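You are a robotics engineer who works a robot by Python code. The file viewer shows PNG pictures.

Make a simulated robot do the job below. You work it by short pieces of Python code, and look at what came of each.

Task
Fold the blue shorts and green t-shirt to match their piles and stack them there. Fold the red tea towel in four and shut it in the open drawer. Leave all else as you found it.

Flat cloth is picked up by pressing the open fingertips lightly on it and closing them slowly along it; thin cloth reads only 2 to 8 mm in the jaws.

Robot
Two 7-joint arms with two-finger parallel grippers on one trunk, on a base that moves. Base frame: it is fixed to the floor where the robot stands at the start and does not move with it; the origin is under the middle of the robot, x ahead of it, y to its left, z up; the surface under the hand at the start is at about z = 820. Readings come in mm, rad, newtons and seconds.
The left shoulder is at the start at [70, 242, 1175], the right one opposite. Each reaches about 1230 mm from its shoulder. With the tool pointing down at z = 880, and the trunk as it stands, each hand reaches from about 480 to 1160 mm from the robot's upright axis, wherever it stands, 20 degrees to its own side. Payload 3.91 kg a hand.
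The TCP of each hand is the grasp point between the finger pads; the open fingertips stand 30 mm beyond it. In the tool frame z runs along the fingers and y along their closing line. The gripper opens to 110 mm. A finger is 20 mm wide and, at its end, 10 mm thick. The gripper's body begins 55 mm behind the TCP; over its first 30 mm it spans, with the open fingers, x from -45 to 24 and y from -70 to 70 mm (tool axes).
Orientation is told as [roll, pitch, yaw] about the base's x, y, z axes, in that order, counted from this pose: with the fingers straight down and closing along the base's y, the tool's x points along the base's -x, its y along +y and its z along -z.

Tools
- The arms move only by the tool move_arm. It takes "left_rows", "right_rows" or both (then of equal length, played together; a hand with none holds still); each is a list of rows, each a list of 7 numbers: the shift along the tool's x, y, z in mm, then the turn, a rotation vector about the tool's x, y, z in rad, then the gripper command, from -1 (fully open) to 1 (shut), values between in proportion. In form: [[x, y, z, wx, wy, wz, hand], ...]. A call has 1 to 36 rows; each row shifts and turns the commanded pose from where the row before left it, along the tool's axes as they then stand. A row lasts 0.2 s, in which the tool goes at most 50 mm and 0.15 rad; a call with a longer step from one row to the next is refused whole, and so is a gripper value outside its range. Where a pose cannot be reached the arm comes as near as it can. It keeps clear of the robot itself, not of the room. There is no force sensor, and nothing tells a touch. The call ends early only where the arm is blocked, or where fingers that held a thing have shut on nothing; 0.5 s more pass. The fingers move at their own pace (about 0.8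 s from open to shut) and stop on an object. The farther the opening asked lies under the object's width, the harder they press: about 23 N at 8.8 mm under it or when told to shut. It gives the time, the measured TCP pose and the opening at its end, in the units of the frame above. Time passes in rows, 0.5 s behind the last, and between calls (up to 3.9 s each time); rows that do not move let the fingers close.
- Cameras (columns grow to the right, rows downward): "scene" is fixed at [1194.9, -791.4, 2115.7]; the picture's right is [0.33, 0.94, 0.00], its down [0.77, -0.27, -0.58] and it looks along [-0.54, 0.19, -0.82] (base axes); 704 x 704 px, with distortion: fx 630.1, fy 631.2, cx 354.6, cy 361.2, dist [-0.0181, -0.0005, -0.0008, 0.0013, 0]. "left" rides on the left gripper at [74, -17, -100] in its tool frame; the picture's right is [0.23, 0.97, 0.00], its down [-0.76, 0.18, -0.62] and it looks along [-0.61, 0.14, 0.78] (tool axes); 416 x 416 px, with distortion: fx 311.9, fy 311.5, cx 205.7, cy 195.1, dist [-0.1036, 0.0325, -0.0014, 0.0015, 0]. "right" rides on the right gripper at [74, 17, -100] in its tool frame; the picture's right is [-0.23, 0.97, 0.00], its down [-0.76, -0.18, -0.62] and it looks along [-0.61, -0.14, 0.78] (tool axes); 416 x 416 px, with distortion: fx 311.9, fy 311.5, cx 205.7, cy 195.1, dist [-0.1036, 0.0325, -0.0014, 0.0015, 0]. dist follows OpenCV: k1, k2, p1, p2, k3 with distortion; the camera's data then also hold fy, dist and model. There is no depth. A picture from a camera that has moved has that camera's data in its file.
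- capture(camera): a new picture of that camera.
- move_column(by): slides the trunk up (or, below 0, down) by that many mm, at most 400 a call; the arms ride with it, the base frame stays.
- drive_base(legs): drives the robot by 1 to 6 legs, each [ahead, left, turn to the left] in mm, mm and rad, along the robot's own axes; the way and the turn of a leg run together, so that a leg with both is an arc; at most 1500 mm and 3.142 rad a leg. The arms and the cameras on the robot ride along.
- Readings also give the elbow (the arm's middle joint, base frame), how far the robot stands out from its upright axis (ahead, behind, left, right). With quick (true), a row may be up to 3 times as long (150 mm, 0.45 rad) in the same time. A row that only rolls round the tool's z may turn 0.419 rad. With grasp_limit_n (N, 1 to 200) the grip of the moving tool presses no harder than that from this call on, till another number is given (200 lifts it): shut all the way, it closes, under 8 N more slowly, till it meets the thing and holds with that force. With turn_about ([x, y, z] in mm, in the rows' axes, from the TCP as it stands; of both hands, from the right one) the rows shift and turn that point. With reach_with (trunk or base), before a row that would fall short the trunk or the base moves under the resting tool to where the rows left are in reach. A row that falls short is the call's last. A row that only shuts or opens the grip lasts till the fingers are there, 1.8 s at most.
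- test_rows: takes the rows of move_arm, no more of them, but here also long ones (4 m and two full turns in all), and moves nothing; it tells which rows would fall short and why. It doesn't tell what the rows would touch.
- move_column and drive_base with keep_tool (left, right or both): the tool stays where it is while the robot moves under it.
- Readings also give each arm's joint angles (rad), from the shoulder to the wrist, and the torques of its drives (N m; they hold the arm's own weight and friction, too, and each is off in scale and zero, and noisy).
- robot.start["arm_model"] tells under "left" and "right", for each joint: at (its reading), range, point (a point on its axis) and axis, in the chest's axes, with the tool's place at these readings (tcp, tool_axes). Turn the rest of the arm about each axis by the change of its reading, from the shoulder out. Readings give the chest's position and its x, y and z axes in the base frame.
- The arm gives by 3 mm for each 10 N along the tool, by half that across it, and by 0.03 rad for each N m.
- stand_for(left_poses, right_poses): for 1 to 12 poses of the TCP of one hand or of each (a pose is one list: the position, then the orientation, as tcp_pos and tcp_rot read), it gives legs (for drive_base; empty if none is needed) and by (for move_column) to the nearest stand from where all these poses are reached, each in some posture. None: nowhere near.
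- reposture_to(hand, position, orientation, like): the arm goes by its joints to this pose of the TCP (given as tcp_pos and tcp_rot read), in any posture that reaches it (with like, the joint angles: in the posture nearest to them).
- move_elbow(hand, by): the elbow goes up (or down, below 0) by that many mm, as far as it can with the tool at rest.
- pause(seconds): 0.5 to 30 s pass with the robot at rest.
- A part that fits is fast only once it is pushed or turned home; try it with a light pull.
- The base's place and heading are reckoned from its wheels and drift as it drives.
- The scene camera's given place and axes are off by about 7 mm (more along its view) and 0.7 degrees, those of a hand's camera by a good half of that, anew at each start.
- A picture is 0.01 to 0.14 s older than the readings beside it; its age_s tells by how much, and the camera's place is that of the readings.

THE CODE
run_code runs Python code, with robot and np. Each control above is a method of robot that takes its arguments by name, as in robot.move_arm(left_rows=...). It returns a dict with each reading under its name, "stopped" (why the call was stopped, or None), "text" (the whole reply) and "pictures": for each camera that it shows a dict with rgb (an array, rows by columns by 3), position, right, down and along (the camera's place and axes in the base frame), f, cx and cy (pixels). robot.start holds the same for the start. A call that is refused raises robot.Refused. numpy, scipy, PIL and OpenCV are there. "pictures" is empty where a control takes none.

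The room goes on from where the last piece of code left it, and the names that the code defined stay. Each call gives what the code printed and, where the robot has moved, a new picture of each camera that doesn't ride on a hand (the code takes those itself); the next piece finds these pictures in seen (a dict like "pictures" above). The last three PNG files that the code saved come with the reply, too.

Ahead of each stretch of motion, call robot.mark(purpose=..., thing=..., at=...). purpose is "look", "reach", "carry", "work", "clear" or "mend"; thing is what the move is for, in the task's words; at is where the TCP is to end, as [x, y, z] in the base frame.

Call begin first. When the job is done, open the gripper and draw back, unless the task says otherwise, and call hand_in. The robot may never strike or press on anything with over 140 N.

Request:
begin()

```text
The code runs in /workdir/runs/start0.
clock: 0.0
left_tcp_pos: [795.5, -47.6, 993.2]
left_tcp_rot: [0.002, 0.002, 0.0]
left_finger_gap: 110.0
left_joint angles: [1.168, 0.269, -0.99, 1.62, 1.157, -2.016, 1.136]
left_joint torques: [61.35, 2.03, 17.43, 7.37, 0.37, 0.57, 0.72]
left_elbow: [565.0, 357.0, 986.0]
right_tcp_pos: [481.7, -561.9, 1055.8]
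right_tcp_rot: [0.002, 0.002, -0.002]
right_finger_gap: 110.0
right_joint angles: [0.391, 1.981, -0.463, 2.25, 1.841, -1.302, 0.473]
right_joint torques: [9.41, 35.0, 15.38, -5.89, 0.06, 0.05, -0.62]
right_elbow: [24.0, -745.0, 1373.0]
trunk travel left (down, up): [-620.0, 320.0]
robot x, y, heading: [-2.5, -3.6, -0.001]
stands out: [860.0, 270.0, 440.0, 840.0]
chest position: [8.9, -4.7, 1174.0]
chest axes: [[1.0, 0.0, -0.0076], [0.0, 1.0, 0.004], [0.0076, -0.004, 1.0]]
at 0 s; pictures: scene
```

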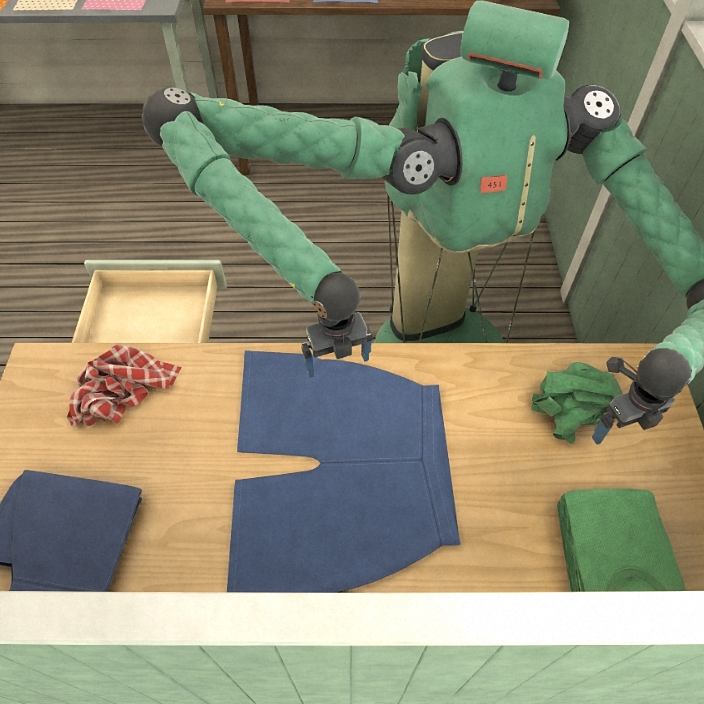

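```python
import numpy as np, cv2, json
from PIL import Image
print(robot.start.keys())
for k,v in robot.start.items():
    if k not in('pictures','text'): print(k, v)
p=robot.start['pictures']['scene']
print({k:v for k,v in p.items() if k!='rgb'})
def save(name,rgb,s=1):
    im=Image.fromarray(np.asarray(rgb).astype(np.uint8))
    if s!=1: im=im.resize((int(im.width*s),int(im.height*s)),Image.LANCZOS)
    im.save(name)
save('scene0.png',p['rgb'],2)
r=robot.capture(camera='left'); L0=r['pictures']['left']; save('l0.png',L0['rgb'],2)
r=robot.capture(camera='right'); R0=r['pictures']['right']; save('r0.png',R0['rgb'],2)
print({k:v for k,v in L0.items() if k!='rgb'})
print(r['text'])
```

```text
dict_keys(['stopped', 'text', 'clock', 'left_tcp_pos', 'left_tcp_rot', 'left_finger_gap', 'left_joint angles', 'left_joint torques', 'left_elbow', 'right_tcp_pos', 'right_tcp_rot', 'right_finger_gap', 'right_joint angles', 'right_joint torques', 'right_elbow', 'trunk travel left (down, up)', 'robot x, y, heading', 'stands out', 'chest position', 'chest axes', 'pictures', 'arm_model'])
stopped None
clock 0.0
left_tcp_pos [795.5, -47.6, 993.2]
left_tcp_rot [0.002, 0.002, 0.0]
left_finger_gap 110.0
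left_joint angles [1.168, 0.269, -0.99, 1.62, 1.157, -2.016, 1.136]
left_joint torques [61.35, 2.03, 17.43, 7.37, 0.37, 0.57, 0.72]
left_elbow [565.0, 357.0, 986.0]
right_tcp_pos [481.7, -561.9, 1055.8]
right_tcp_rot [0.002, 0.002, -0.002]
right_finger_gap 110.0
right_joint angles [0.391, 1.981, -0.463, 2.25, 1.841, -1.302, 0.473]
right_joint torques [9.41, 35.0, 15.38, -5.89, 0.06, 0.05, -0.62]
right_elbow [24.0, -745.0, 1373.0]
trunk travel left (down, up) [-620.0, 320.0]
robot x, y, heading [-2.5, -3.6, -0.001]
stands out [860.0, 270.0, 440.0, 840.0]
chest position [8.9, -4.7, 1174.0]
chest axes [[1.0, 0.0, -0.0076], [0.0, 1.0, 0.004], [0.0076, -0.004, 1.0]]
arm_model {'left': {'at': [1.16815, 0.26948, -0.98978, 1.61932, 1.15768, -2.01655, 1.13691], 'range': [[-1.15192, 2.96706], [-0.40143, 2.56563], [-2.56563, 2.56563], [0.03491, 2.51327], [-2.86234, 2.86234], [-2.00713, 2.00713], [-3.00197, 3.00197]], 'point': [[61.1, 160.6, 0.6], [61.1, 247.2, 0.2], [205.4, 290.2, -60.1], [557.7, 360.5, -185.3], [651.0, 238.6, -127.7], [777.7, -38.4, 22.2], [778.4, -38.8, -32.8]], 'axis': [[0.0, -1.0, 0.004], [0.3849, 0.0037, 0.9229], [-0.8896, -0.2648, 0.3721], [-0.1869, -0.5323, -0.8256], [-0.3731, 0.8159, -0.4416], [-0.9073, -0.4203, -0.0099], [-0.0139, 0.0064, 0.9999]], 'slides': [False, False, False, False, False, False, False], 'tcp': [780.3, -39.6, -167.8], 'tool_axes': [[-0.9999, 0.0001, -0.0139], [0.0002, 1.0, -0.0064], [0.0139, -0.0064, -0.9999]]}, 'right': {'at': [0.39008, 1.98147, -0.46216, 2.25025, 1.84185, -1.30167, 0.47298], 'range': [[-1.15192, 2.96706], [-0.40143, 2.56563], [-2.56563, 2.56563], [0.03491, 2.51327], [-2.86234, 2.86234], [-2.00713, 2.00713], [-3.00197, 3.00197]], 'point': [[61.1, -151.2, 1.8], [61.1, -237.8, 2.2], [36.0, -386.3, 62.5], [14.0, -739.4,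 202.1], [170.2, -700.3, 171.2], [462.9, -552.1, 84.1], [463.7, -552.5, 29.1]], 'axis': [[0.0, -1.0, 0.004], [-0.922, -0.0015, -0.3873], [-0.1546, -0.9154, 0.3718], [0.0933, 0.3611, 0.9279], [0.8623, 0.4365, -0.2566], [0.4545, -0.8906, 0.0123], [0.014, -0.0066, -0.9999]], 'slides': [False, False, False, False, False, False, False], 'tcp': [465.6, -553.3, -105.9], 'tool_axes': [[-0.9999, 0.001, -0.014], [0.0011, 1.0, -0.0066], [0.014, -0.0066, -0.9999]]}}
{'position': array([1194.9, -791.4, 2115.7]), 'right': array([0.333 , 0.9429, 0.    ]), 'down': array([ 0.7713, -0.2724, -0.5752]), 'along': array([-0.5424,  0.1915, -0.818 ]), 'f': 630.1, 'cx': 354.6, 'cy': 361.2, 'fy': 631.2, 'dist': array([-0.0181, -0.0005, -0.0008,  0.0013,  0.    ]), 'model': 'radial', 'age_s': 0.099}
{'position': array([ 721.7,  -64.9, 1092.8]), 'right': array([-0.2271,  0.9739,  0.0019]), 'down': array([0.7625, 0.1765, 0.6225]), 'along': array([ 0.6059,  0.1429, -0.7826]), 'f': 311.9, 'cx': 205.7, 'cy': 195.1, 'fy': 311.5, 'dist': array([-0.1036,  0.0325, -0.0014,  0.0015,  0.    ]), 'model': 'radial', 'age_s': 0.117}
taken
at 0 s; pictures: scene0.png, l0.png, r0.png
```

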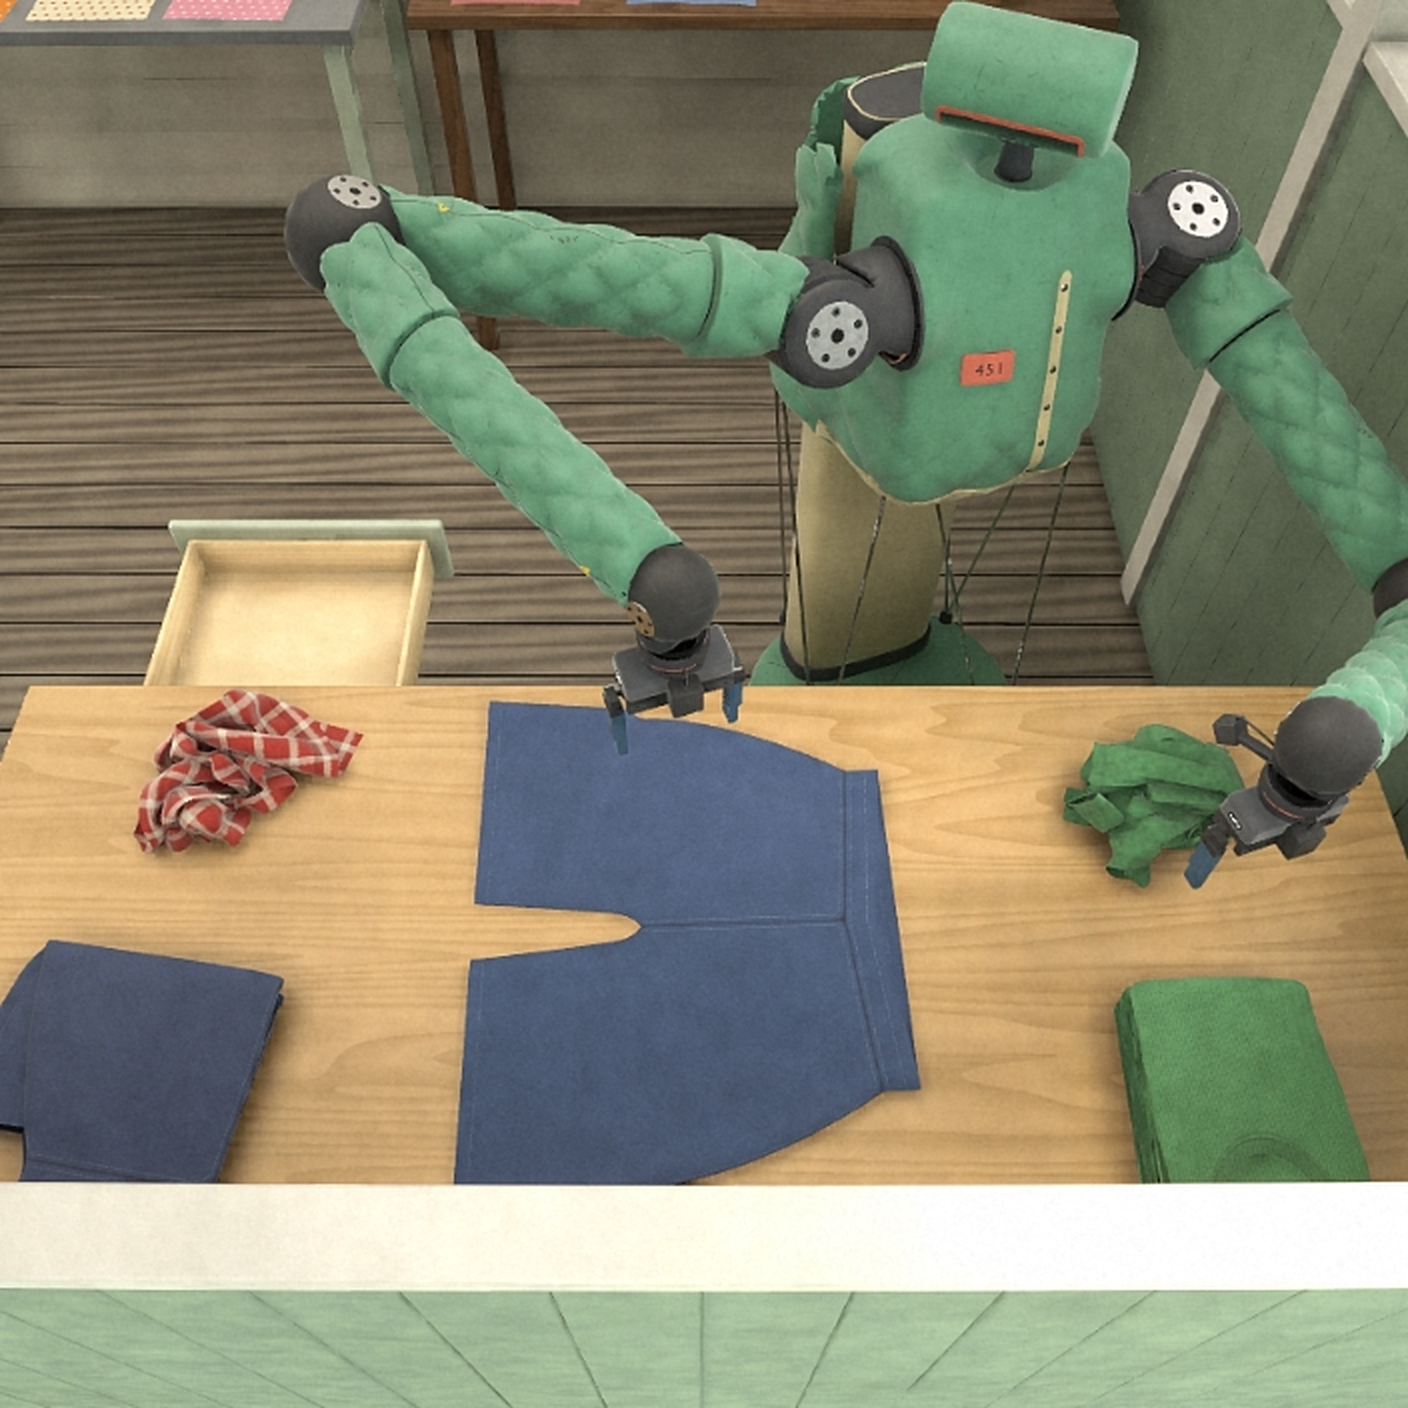

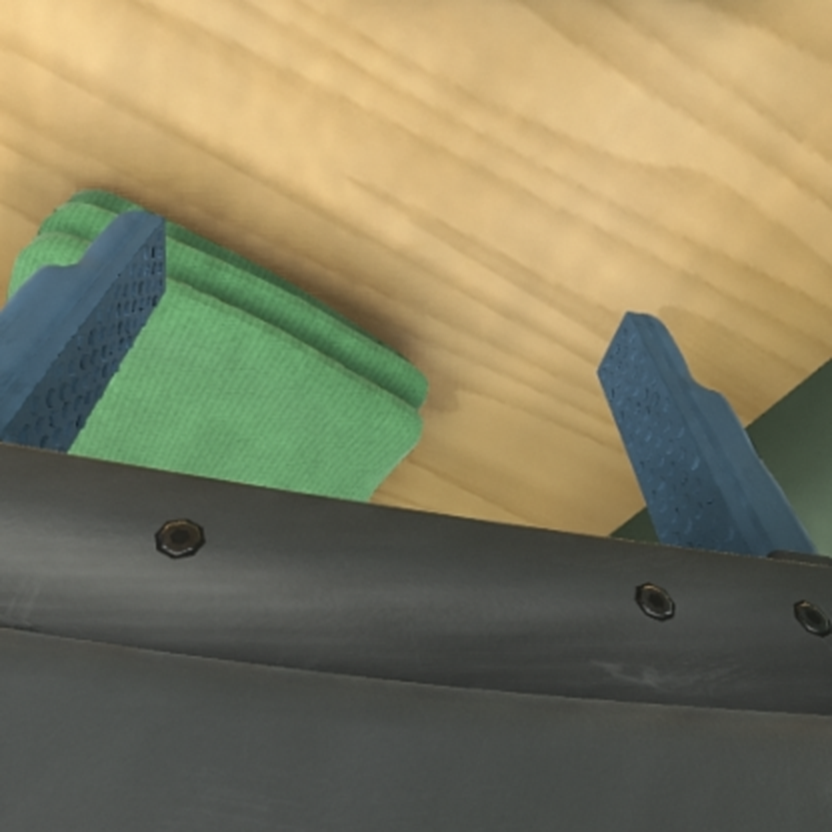

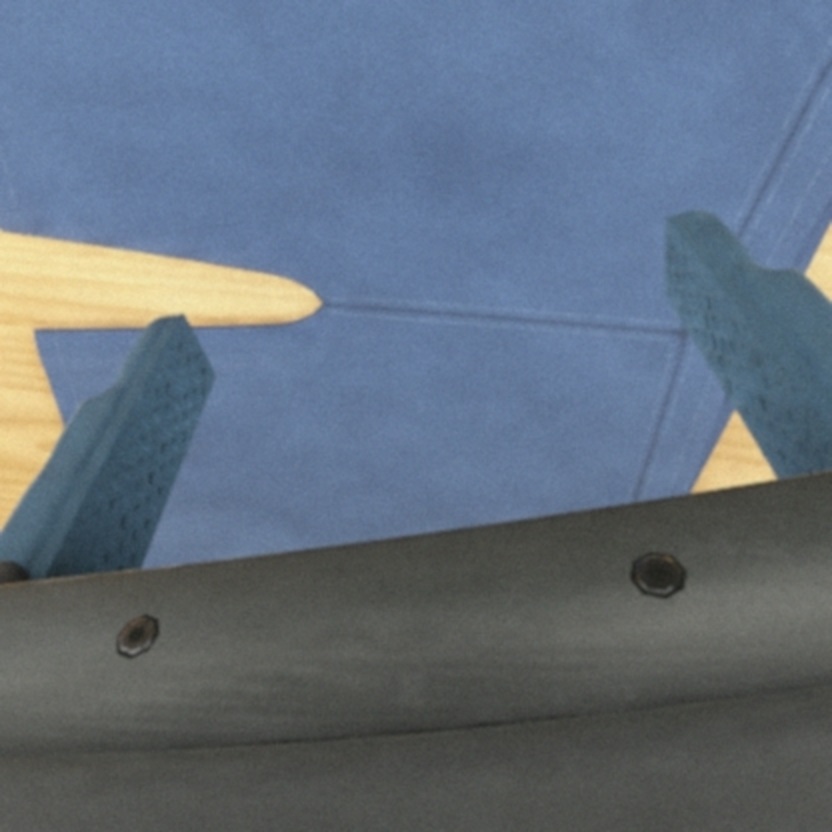

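```python
def proj(cam,P):
    P=np.asarray(P,float); d=P-cam['position']
    x=d@cam['right']; y=d@cam['down']; z=d@cam['along']
    x=x/z;y=y/z
    k1,k2,p1,p2,k3=cam['dist']; r2=x*x+y*y
    f=1+k1*r2+k2*r2*r2+k3*r2**3
    xd=x*f+2*p1*x*y+p2*(r2+2*x*x); yd=y*f+p1*(r2+2*y*y)+2*p2*x*y
    u=cam['f']*xd+cam['cx']; v=cam['fy']*yd+cam['cy']
    bad=(z<=0)|(r2>2.5)
    return np.stack([np.where(bad,-1e4,u),np.where(bad,-1e4,v)],-1)
def ray(cam,uv):
    K=np.array([[cam['f'],0,cam['cx']],[0,cam['fy'],cam['cy']],[0,0,1]])
    q=cv2.undistortPointsIter(np.array(uv,float).reshape(-1,1,2),K,np.array(cam['dist']),None,None,(3,50,1e-9)).reshape(-1,2)
    d=q[:,:1]*cam['right']+q[:,1:]*cam['down']+cam['along']
    return d/np.linalg.norm(d,axis=1,keepdims=True)
def bp(cam,uv,z=820):
    d=ray(cam,uv); t=(z-cam['position'][2])/d[:,2]
    return cam['position']+d*t[:,None]
def tri(cams,uvs):
    A=np.zeros((3,3));b=np.zeros(3);ds=[]
    for c,uv in zip(cams,uvs):
        d=ray(c,uv)[0];M=np.eye(3)-np.outer(d,d);A+=M;b+=M@c['position'];ds.append(M)
    P=np.linalg.solve(A,b)
    return P,[np.linalg.norm(M@(P-c['position'])) for M,c in zip(ds,cams)]
def top(cam,z=820,xr=(-300,1200),yr=(-1700,400),s=0.7,grid=100,name=None):
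    # image: columns = y increasing, rows = x increasing
    ys=np.arange(yr[0],yr[1],1/s); xs=np.arange(xr[0],xr[1],1/s)
    Y,X=np.meshgrid(ys,xs); P=np.stack([X,Y,np.full_like(X,z)],-1)
    uv=proj(cam,P).astype(np.float32)
    im=cv2.remap(np.ascontiguousarray(cam['rgb']),uv[...,0],uv[...,1],cv2.INTER_CUBIC)
    if grid:
        ov=im.copy()
        for x in range(int(np.ceil(xr[0]/grid))*grid,int(xr[1]),grid):
            r=int((x-xr[0])*s); cv2.line(ov,(0,r),(im.shape[1],r),(255,255,255),1); cv2.putText(im,str(x),(2,r-2),0,0.45,(255,255,0),1);cv2.putText(ov,str(x),(2,r-2),0,0.45,(255,255,0),1)
        for y in range(int(np.ceil(yr[0]/grid))*grid,int(yr[1]),grid):
            c=int((y-yr[0])*s); cv2.line(ov,(c,0),(c,im.shape[0]),(255,255,255),1); cv2.putText(im,str(y),(c+2,12),0,0.45,(255,255,0),1);cv2.putText(ov,str(y),(c+2,12),0,0.45,(255,255,0),1)
        im=cv2.addWeighted(im,0.7,ov,0.3,0)
    if name: Image.fromarray(im).save(name)
    return im
S0=robot.start['pictures']['scene']
top(S0,name='top0.png');
for n,uv in dict(tabL=(15,343),tabR=(650,343),wall1=(0,592),wall2=(700,591)).items(): print(n,bp(S0,uv))
print(tri([S0,R0],[(320.5,463.5),(161,152)]))
print(tri([S0,R0],[(422,459.5),(344,166)]))
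print(tri([S0,R0],[(235.5,480.5),(17.5,165)]))
```

```text
tabL [[  -10.25347749 -1296.89717275   820.        ]]
tabR [[535.12468668 247.01998462 820.        ]]
wall1 [[  633.41407424 -1352.17051064   820.        ]]
wall2 [[1099.69888205  -21.40430226  820.        ]]
(array([ 582.75360535, -648.32987589,  827.64797048]), [np.float64(7.736921943545634), np.float64(7.736921943545717)])
(array([ 648.97286312, -431.90499786,  837.3708683 ]), [np.float64(7.26520552998311), np.float64(7.265205529982922)])
(array([ 558.59697635, -841.03220262,  821.8484391 ]), [np.float64(6.229102626925675), np.float64(6.229102626926092)])
at 0 s; pictures: top0.png
```

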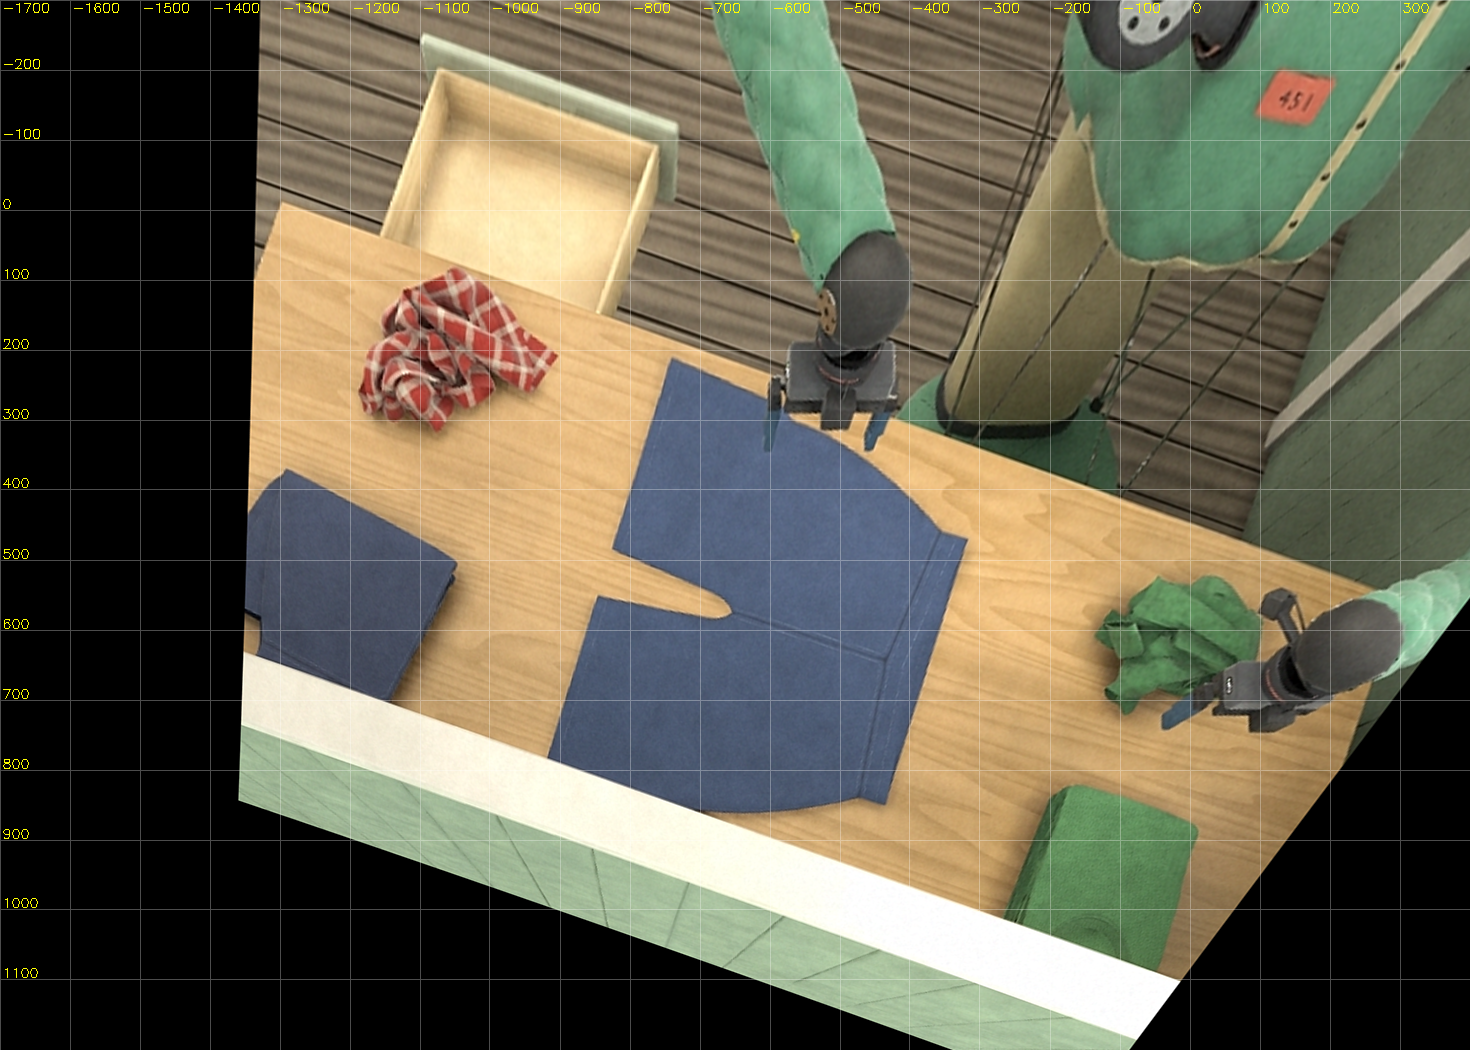

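```python
TH=-np.arctan2(535.12+10.25,247.02+1296.9); print(TH)
U=np.array([np.cos(TH),np.sin(TH),0]); V=np.array([-np.sin(TH),np.cos(TH),0]); Z=np.array([0,0,1.])
RT=np.stack([U,V,Z],1)   # table -> base
def T2B(p): return np.asarray(p,float)@RT.T
def B2T(p): return np.asarray(p,float)@RT
def bpt(cam,uv,z=820): return B2T(bp(cam,uv,z))
def topT(cam,z=820,ar=(100,1300),br=(-1400,600),s=0.7,grid=100,name=None,mask=None):
    bs=np.arange(br[0],br[1],1/s); As=np.arange(ar[0],ar[1],1/s)
    Bb,A=np.meshgrid(bs,As); P=T2B(np.stack([A,Bb,np.full_like(A,z)],-1))
    uv=proj(cam,P).astype(np.float32)
    im=cv2.remap(np.ascontiguousarray(cam['rgb']),uv[...,0],uv[...,1],cv2.INTER_CUBIC)
    if grid:
        ov=im.copy()
        for x in range(int(np.ceil(ar[0]/grid))*grid,int(ar[1]),grid):
            r=int((x-ar[0])*s); cv2.line(ov,(0,r),(im.shape[1],r),(255,255,255),1)
            for q in (im,ov): cv2.putText(q,str(x),(2,r-2),0,0.45,(0,0,0),3);cv2.putText(q,str(x),(2,r-2),0,0.45,(255,255,0),1)
        for y in range(int(np.ceil(br[0]/grid))*grid,int(br[1]),grid):
            c=int((y-br[0])*s); cv2.line(ov,(c,0),(c,im.shape[0]),(255,255,255),1)
            for q in (im,ov): cv2.putText(q,str(y),(c+2,12),0,0.45,(0,0,0),3);cv2.putText(q,str(y),(c+2,12),0,0.45,(255,255,0),1)
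        im=cv2.addWeighted(im,0.75,ov,0.25,0)
    if name: Image.fromarray(im).save(name)
    return im
def crop(cam,box,s,name,gam=1.0):
    x0,y0,x1,y1=box; a=cam['rgb'][y0:y1,x0:x1].astype(float)/255
    save(name,(a**gam*255),s)
topT(S0,name='top0.png')
crop(S0,(0,440,180,610),6,'c1.png',0.7)
crop(S0,(510,340,704,610),5,'c2.png',0.8)
for n,uv in dict(w1=(563,303),w2=(575,343),w3=(548,200),w4=(548,104)).items(): print(n,bpt(S0,uv,0))
print(B2T(S0['position']))
for h in ('left','right'): print(B2T(robot.start[h+'_tcp_pos']),B2T(robot.start[h+'_elbow']))
```

```text
-0.3395558359951391
w1 [[-409.3287469   566.85481719    0.        ]]
w2 [[-190.3936115   575.64639824    0.        ]]
w3 [[-1083.22239134   620.30175646     0.        ]]
w4 [[-1910.46128964   767.75028379     0.        ]]
[1390.26470053 -348.22985577 2115.7       ]
[765.93314637 220.0736815  993.2       ] [413.83463215 524.79986398 986.        ]
[ 641.34731831 -369.3780141  1055.8       ] [ 270.76556426 -694.46886842 1373.        ]
at 0 s; pictures: top0.png, c1.png, c2.png
```

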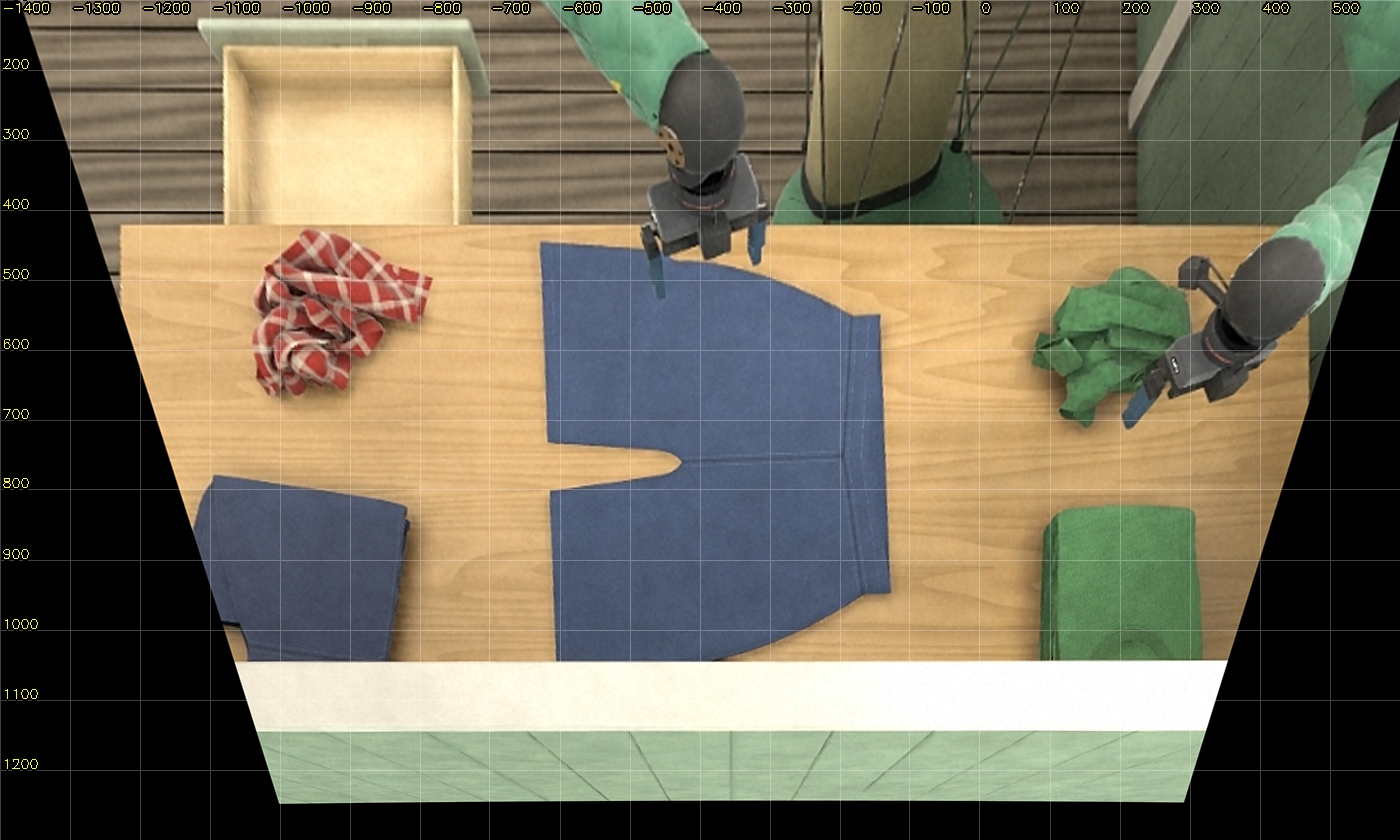

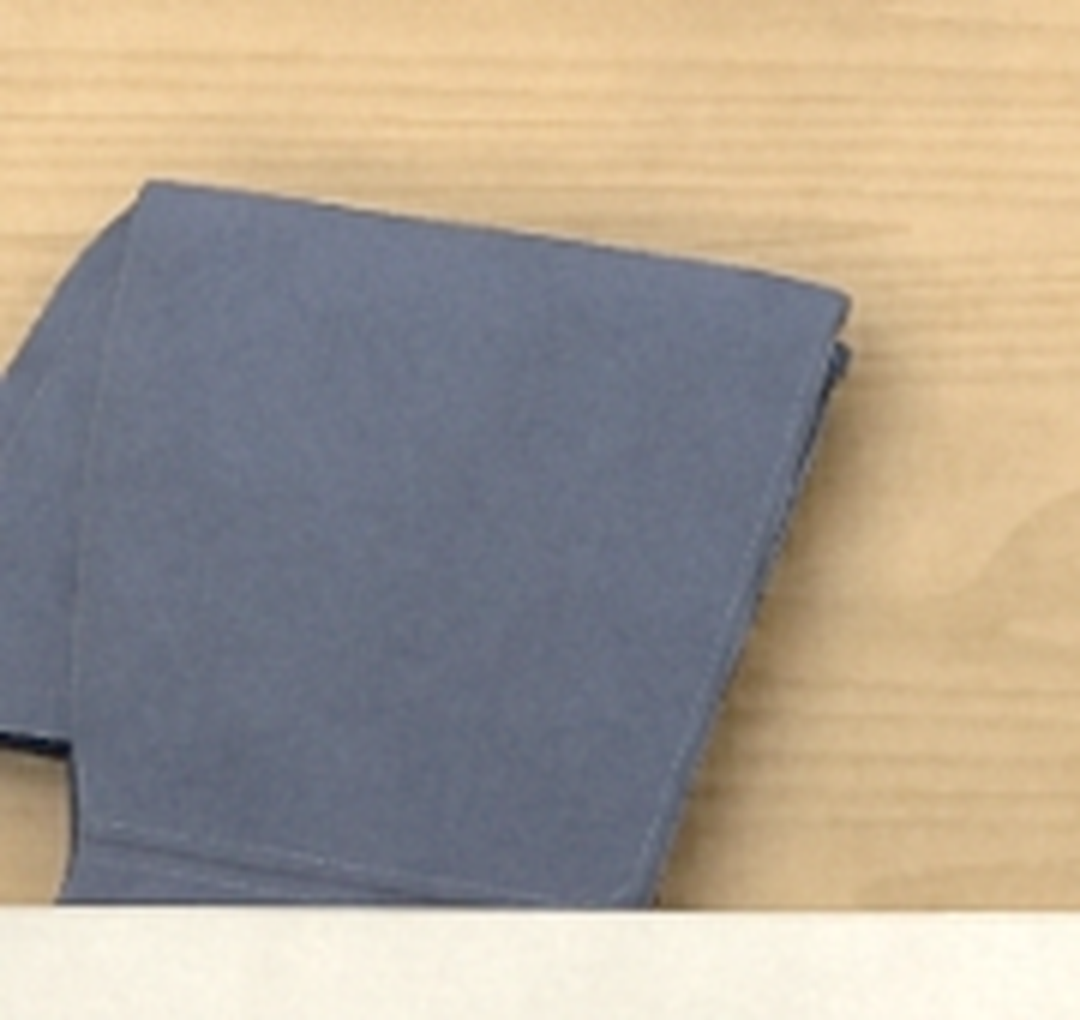

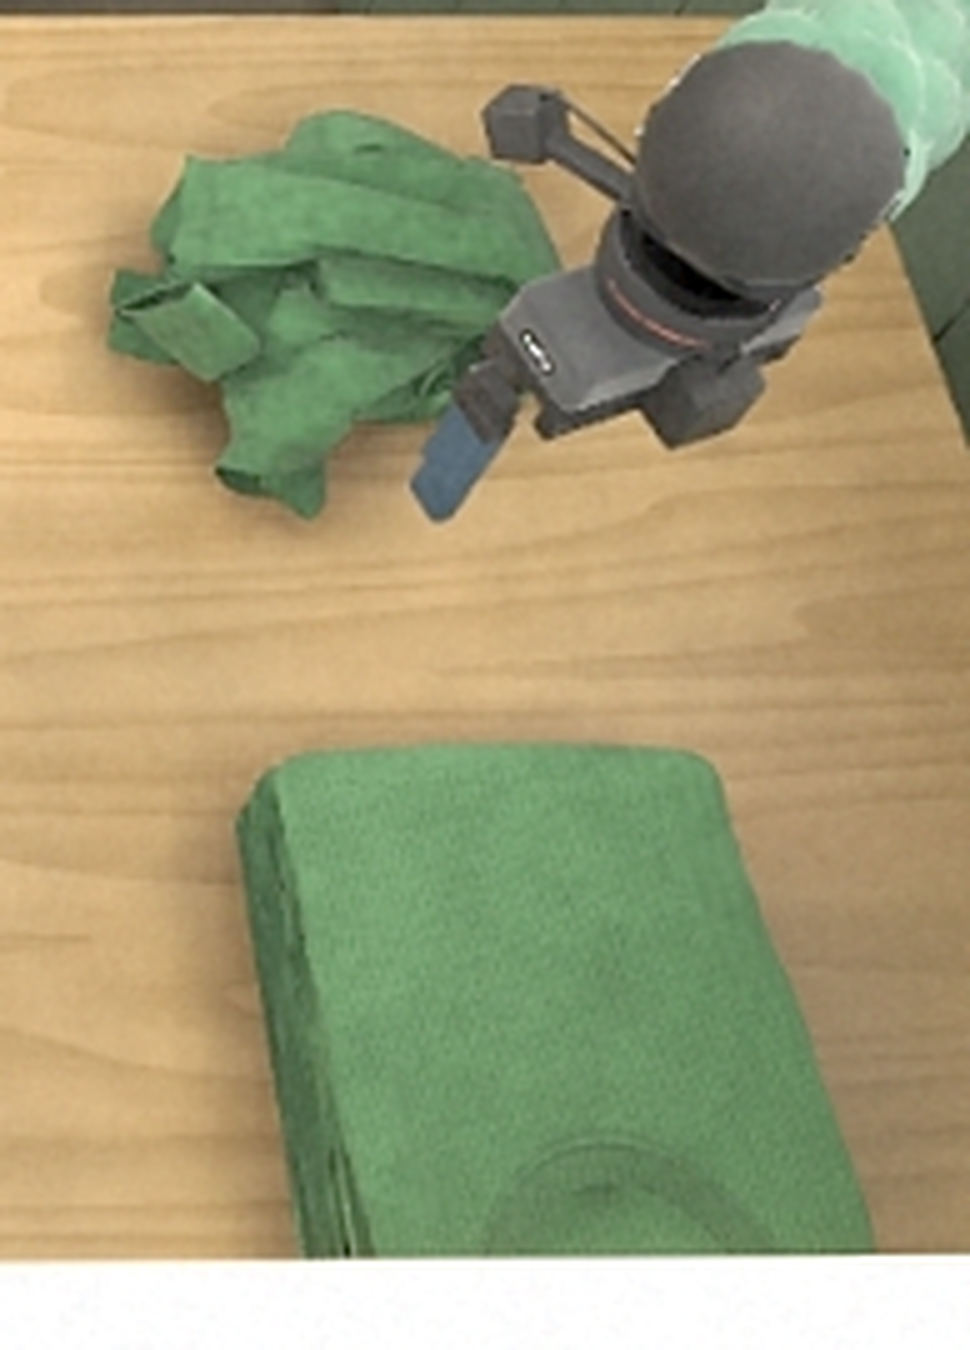

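```python
from scipy.spatial.transform import Rotation as Rot, Slerp
R0T=np.diag([-1.,1,-1])
def rpy2R(r): return Rot.from_euler('xyz',r).as_matrix()@R0T
def R2rpy(R): return Rot.from_matrix(R@R0T.T).as_euler('xyz')
def pose(r,h): return np.array(r[h+'_tcp_pos'],float),rpy2R(r[h+'_tcp_rot'])
def fingerpts(p,R,gap):
    out=[]
    for s in(-1,1):
        out.append([p+R@np.array([x,s*(gap/2+y),30]) for x,y in((-10,0),(10,0),(10,10),(-10,10))])
    return np.array(out)
def overlay(cam,pts,box,s,name,gam=0.8):
    x0,y0,x1,y1=box
    a=(255*(cam['rgb'][y0:y1,x0:x1]/255.)**gam).astype(np.uint8)
    a=cv2.resize(a,None,fx=s,fy=s,interpolation=cv2.INTER_CUBIC)
    for q in pts:
        uv=(proj(cam,q)-[x0,y0]+0.5)*s-0.5
        cv2.polylines(a,[np.round(uv).astype(np.int32)],True,(255,0,0),1)
    if name: Image.fromarray(a).save(name)
    return a
st=robot.start
a=overlay(S0,fingerpts(*pose(st,'right'),110),(290,310,390,390),8,None)
b=overlay(S0,fingerpts(*pose(st,'left'),110),(580,380,680,460),8,None)
save('c1.png',np.hstack([a,b]))
a=overlay(L0,fingerpts(*pose(st,'left'),110),(0,0,416,300),2,None)
b=overlay(R0,fingerpts(*pose(st,'right'),110),(0,0,416,300),2,None)
save('c2.png',np.hstack([a,b]))
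a=topT(L0,820,(600,1200),(0,600),1.2,50); b=topT(S0,820,(600,1200),(0,600),1.2,50)
save('c3.png',np.hstack([a,b]))
```

```text
at 0 s; pictures: c1.png, c2.png, c3.png
```

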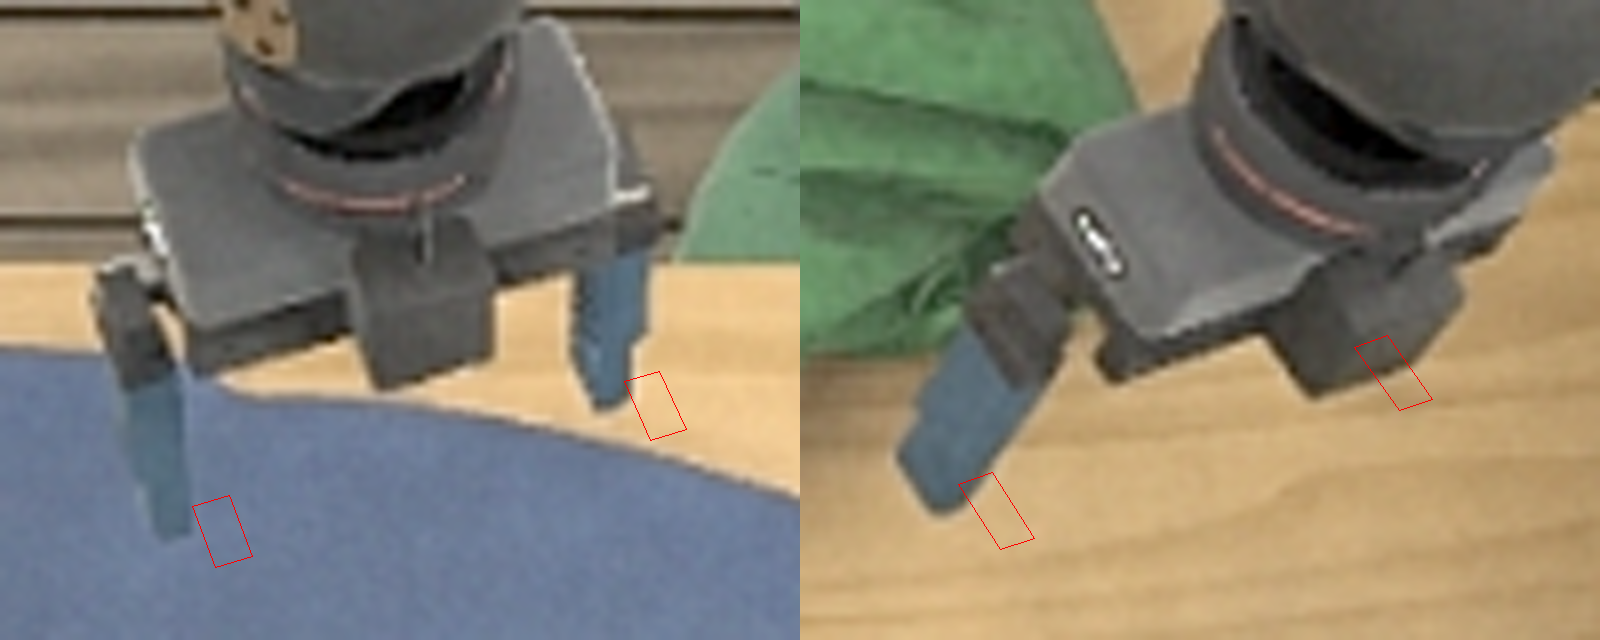

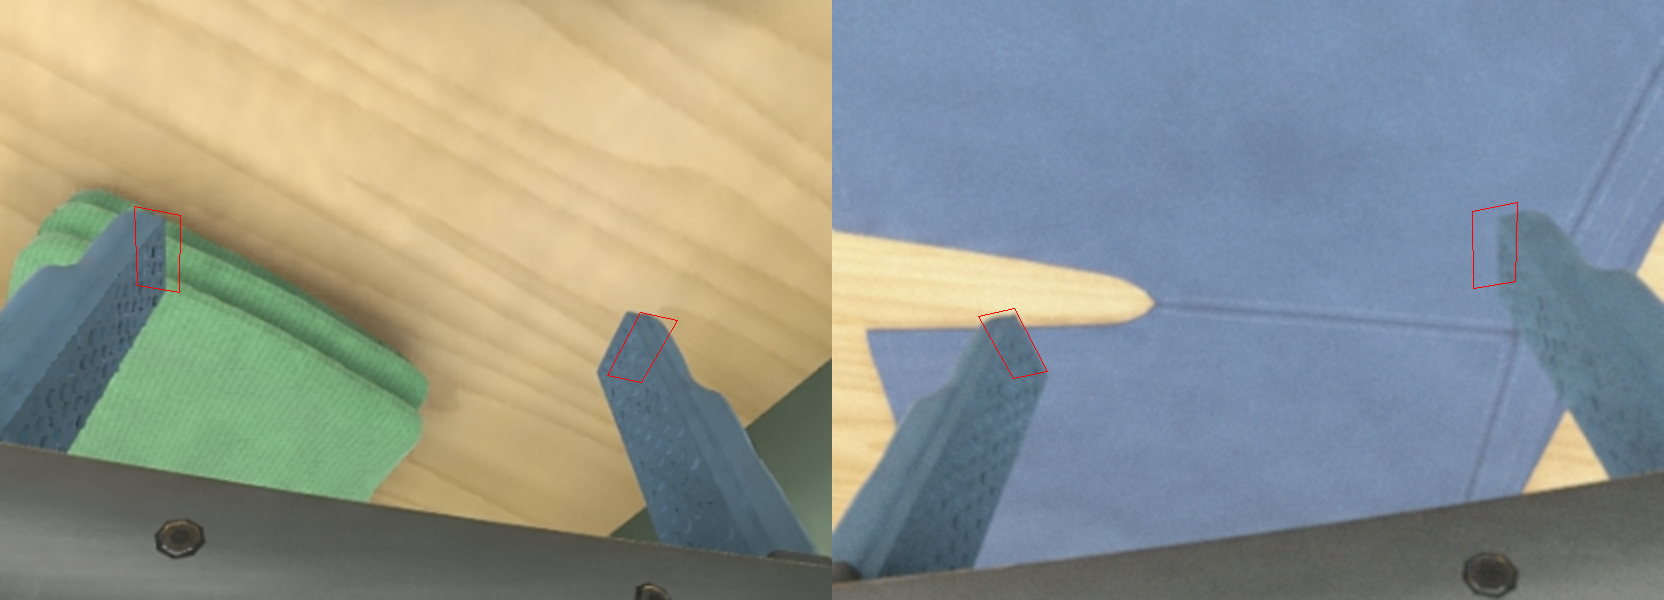

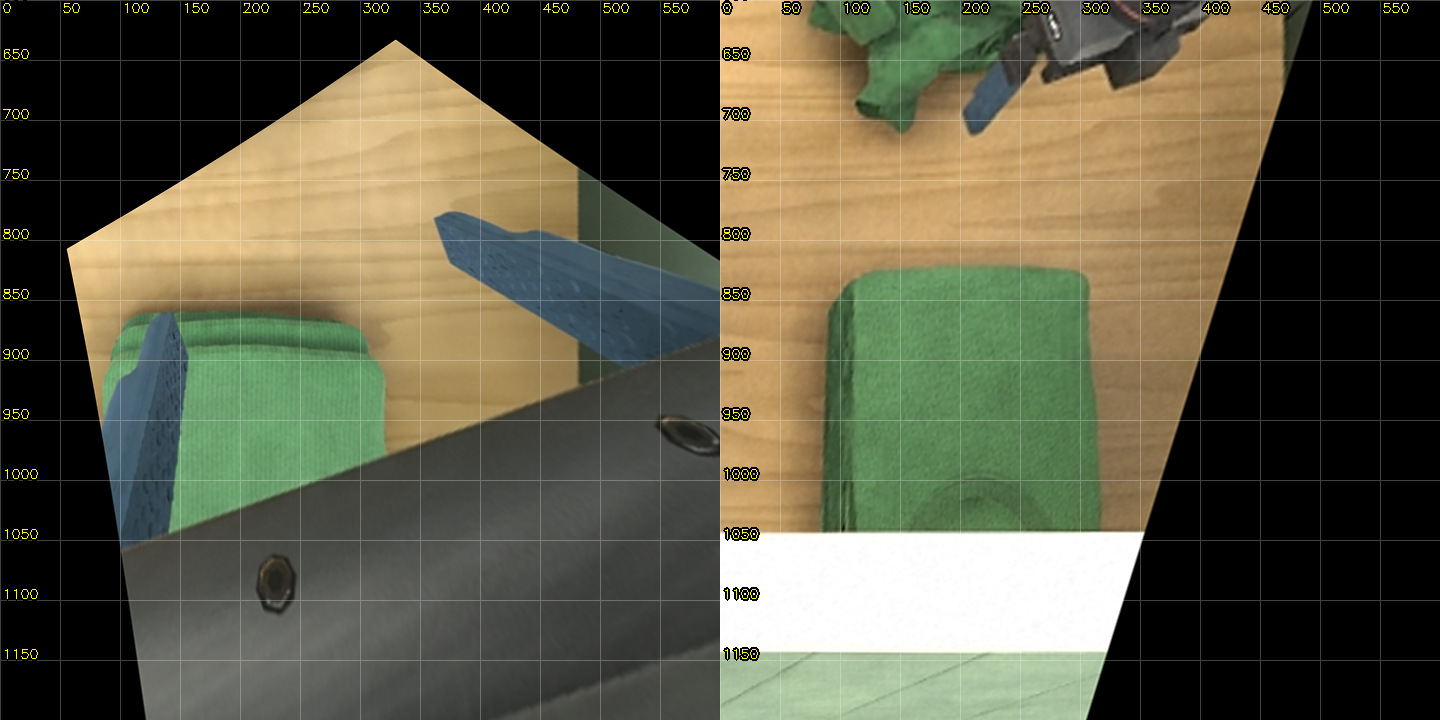

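```python
def zoom(cam,pts,half=12,s=12,name='z.png',gam=0.8,cols=5):
    tiles=[]
    rgb=(255*(cam['rgb']/255.)**gam).astype(np.uint8)
    for (u,v) in pts:
        M=np.array([[s,0,half*s-u*s],[0,s,half*s-v*s]],float)
        t=cv2.warpAffine(rgb,M,(2*half*s,2*half*s),flags=cv2.INTER_CUBIC)
        c=half*s
        for d in (-1,1):
            cv2.line(t,(c+d*6,c),(c+d*14,c),(255,0,0),1);cv2.line(t,(c,c+d*6),(c,c+d*14),(255,0,0),1)
        cv2.putText(t,'%.1f,%.1f'%(u,v),(3,14),0,0.5,(255,255,0),1)
        tiles.append(t)
    while len(tiles)%cols: tiles.append(np.zeros_like(tiles[0]))
    im=np.vstack([np.hstack(tiles[i:i+cols]) for i in range(0,len(tiles),cols)])
    if name: Image.fromarray(im).save(name)
    return im
zoom(L0,[(81.7,107.7),(82.2,145.7),(313.2,155.7),(298.7,186.2),(305,267)],name='c1.png')
zoom(R0,[(91.2,157.2),(106.7,187.7),(332.7,109.2),(333.7,145.7),(161,152),(343,166),(17,165)],name='c2.png')
zoom(S0,[(320.5,463.5),(422,459.5),(235.5,480.5),(311,377),(365.5,361),(597.5,444),(245,351),(238,451),(438.5,385),(459.5,544)],name='c3.png')
```

```text
at 0 s; pictures: c1.png, c2.png, c3.png
```

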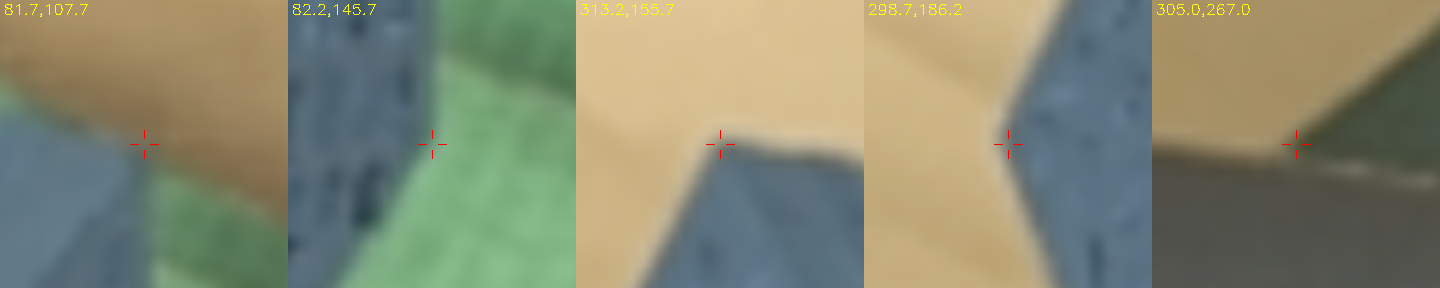

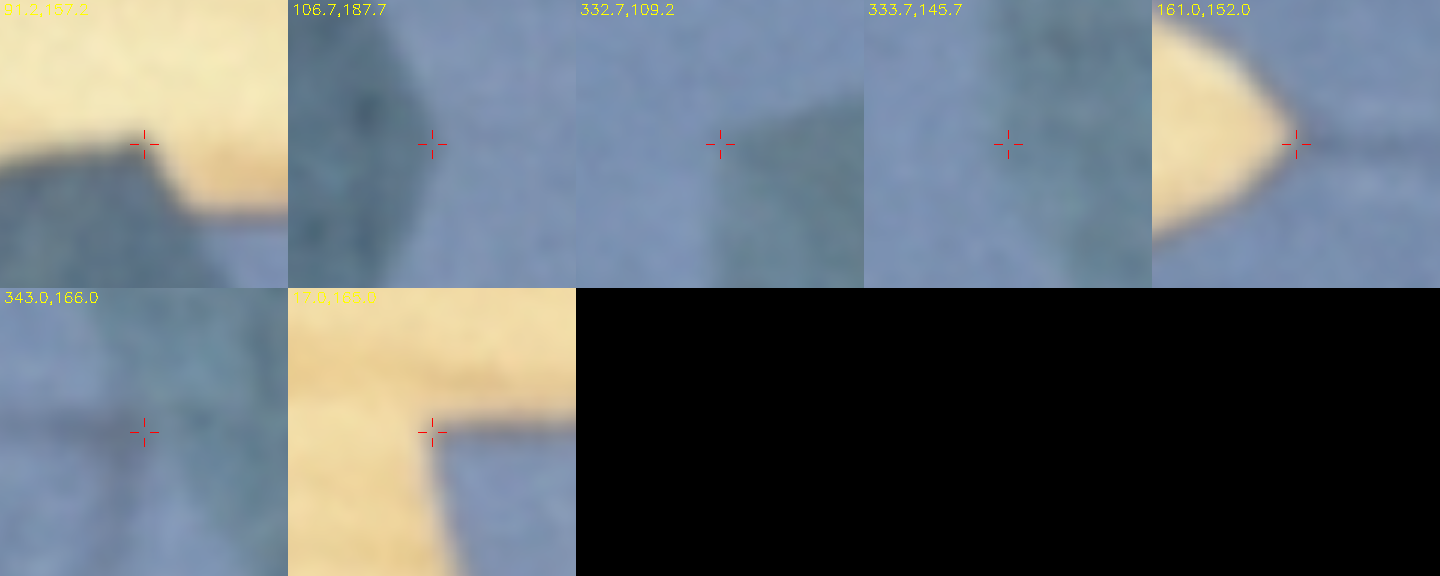

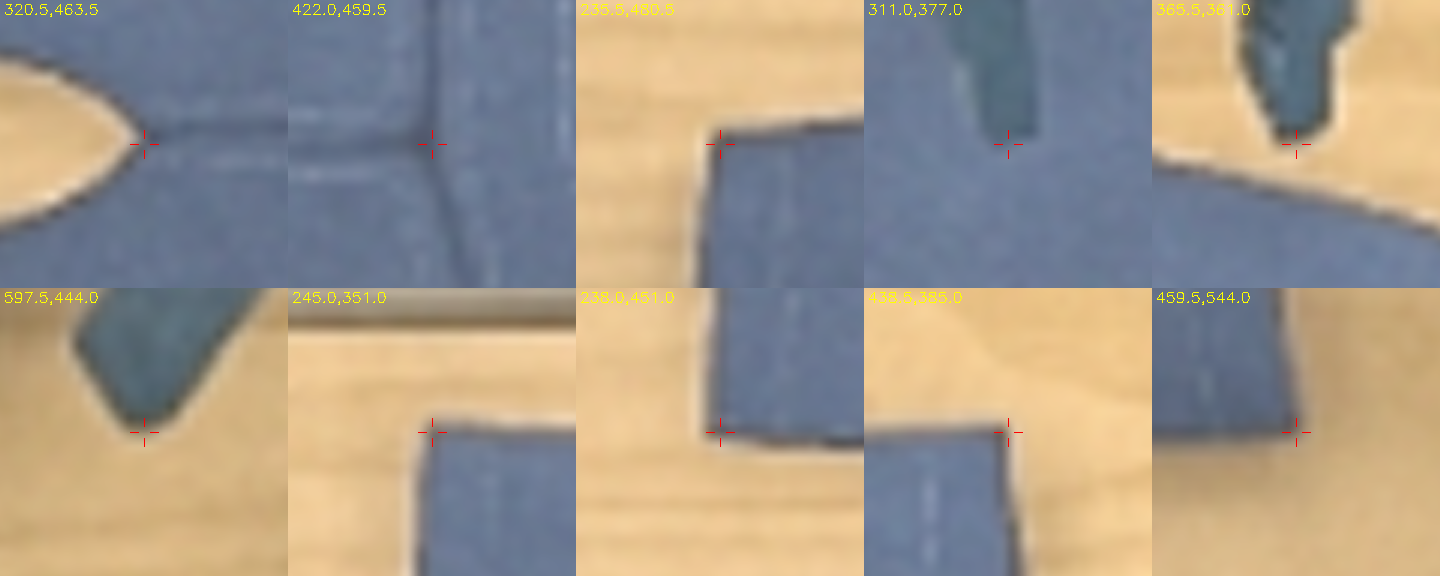

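```python
from scipy.optimize import least_squares
CAL={'scene':np.zeros(6),'left':np.zeros(6),'right':np.zeros(6)}
def fix(cam,x):
    # correction in camera's own axes
    A=np.stack([cam['right'],cam['down'],cam['along']],1)
    u,_,vt=np.linalg.svd(A);A=u@vt
    A2=A@Rot.from_rotvec(x[:3]).as_matrix()
    c=dict(cam);c['position']=cam['position']+A@x[3:];c['right'],c['down'],c['along']=A2.T
    return c
pL,RL=pose(st,'left');pR,RR=pose(st,'right')
print(bpt(S0,[(686,380),(700,412)]))
def res(x,v=False):
    S=fix(S0,x[:6]);L=fix(L0,x[6:12]);R=fix(R0,x[12:18]);w=x[18];zt=x[19];g=x[20]
    r=[]
    for c,p,Rm,uvs in((L,pL,RL,[(81.7,107.7),(82.4,145.2),(312.8,155.2),(298.2,186.0)]),(R,pR,RR,[(91.4,157.0),(107.2,187.7),(332.5,109.0),(333.0,145.5)])):
        for q,uv in zip([(w,-g,30),(-w,-g,30),(w,g,30),(-w,g,30)],uvs):
            r+=list((proj(c,p+Rm@np.array(q))-uv)/0.8)
    for p,Rm,q,uv in((pR,RR,(-w,-59,30),(311.2,376.5)),(pR,RR,(-w,59,30),(365.7,360.5)),(pL,RL,(-w,-59,30),(598,443.5)),(pL,RL,(w,-63,30),(591.5,436.5))):
        r+=list((proj(S,p+Rm@np.array(q))-uv)/0.7)
    for us,ur in(((320.2,463),(161.3,151.7)),((421.6,459.6),(341.3,165.5)),((234.8,479.6),(16.8,164.2))):
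        r+=list((bp(S,us,zt+4)-bp(R,ur,zt+4))[0,:2]/1.5)
    e=bp(S,[(686,380),(700,412)],zt)
    e1=bp(S,[(15,343),(650,343)],zt);d=e1[1]-e1[0];d/=np.linalg.norm(d)
    for uv in((305,266),(415,179)): r.append((bp(L,uv,zt)[0]-e[0])@d/4)
    r+=list(x[:3]/0.008)+list(x[3:6]/np.array([4,4,7]))
    for o in(6,12): r+=list(x[o:o+3]/0.005)+list(x[o+3:o+6]/np.array([2.5,2.5,4]))
    r+=[(w-9.5)/1,(zt-820)/5,(g-55)/0.5]
    return np.array(r)
x0=np.zeros(21);x0[18]=10;x0[19]=820;x0[20]=55
s=least_squares(res,x0,x_scale='jac');print(np.round(s.x,4));print(np.round(s.fun,1))
print(np.sqrt(np.diag(np.linalg.inv(s.jac.T@s.jac))).round(4))
zoom(S0,[(686,380),(700,412),(15,343),(650,343)],name='c1.png');
```

```text
[[536.20026564 469.948113   820.        ]
 [627.61793707 476.05262509 820.        ]]
[-4.800000e-03  9.400000e-03  1.800000e-03  2.627300e+00 -2.188000e-01
 -2.611900e+00 -6.000000e-04  2.200000e-03  3.200000e-03  2.824000e+00
  3.872000e-01 -7.695000e-01  2.000000e-04  4.700000e-03 -5.400000e-03
 -3.485700e+00 -2.093100e+00  5.965200e+00  9.433400e+00  8.164128e+02
  5.546790e+01]
[ 0.3  0.6 -0.3 -0.9  0.5  0.7 -0.3 -0.5  0.1 -0.   0.3  0.2  0.4 -0.9
 -1.2  0.7  1.2 -0.1 -0.6  0.5  0.6 -0.4  0.4 -0.5 -0.1  0.4 -0.4  1.2
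  0.6 -0.2 -0.3 -0.1 -0.6  1.2  0.2  0.7 -0.1 -0.4 -0.1  0.4  0.6  1.1
  0.2 -0.2  0.   0.9 -1.1 -1.4 -0.8  1.5 -0.1 -0.7  0.9]
[2.8000e-03 2.6000e-03 2.1000e-03 3.4493e+00 3.6828e+00 3.0119e+00
 4.4000e-03 4.4000e-03 2.9000e-03 7.7870e-01 7.2330e-01 1.1736e+00
 4.6000e-03 3.3000e-03 2.4000e-03 5.8860e-01 6.9230e-01 1.0975e+00
 1.6040e-01 1.6312e+00 4.0040e-01]
at 0 s; pictures: c1.png
```

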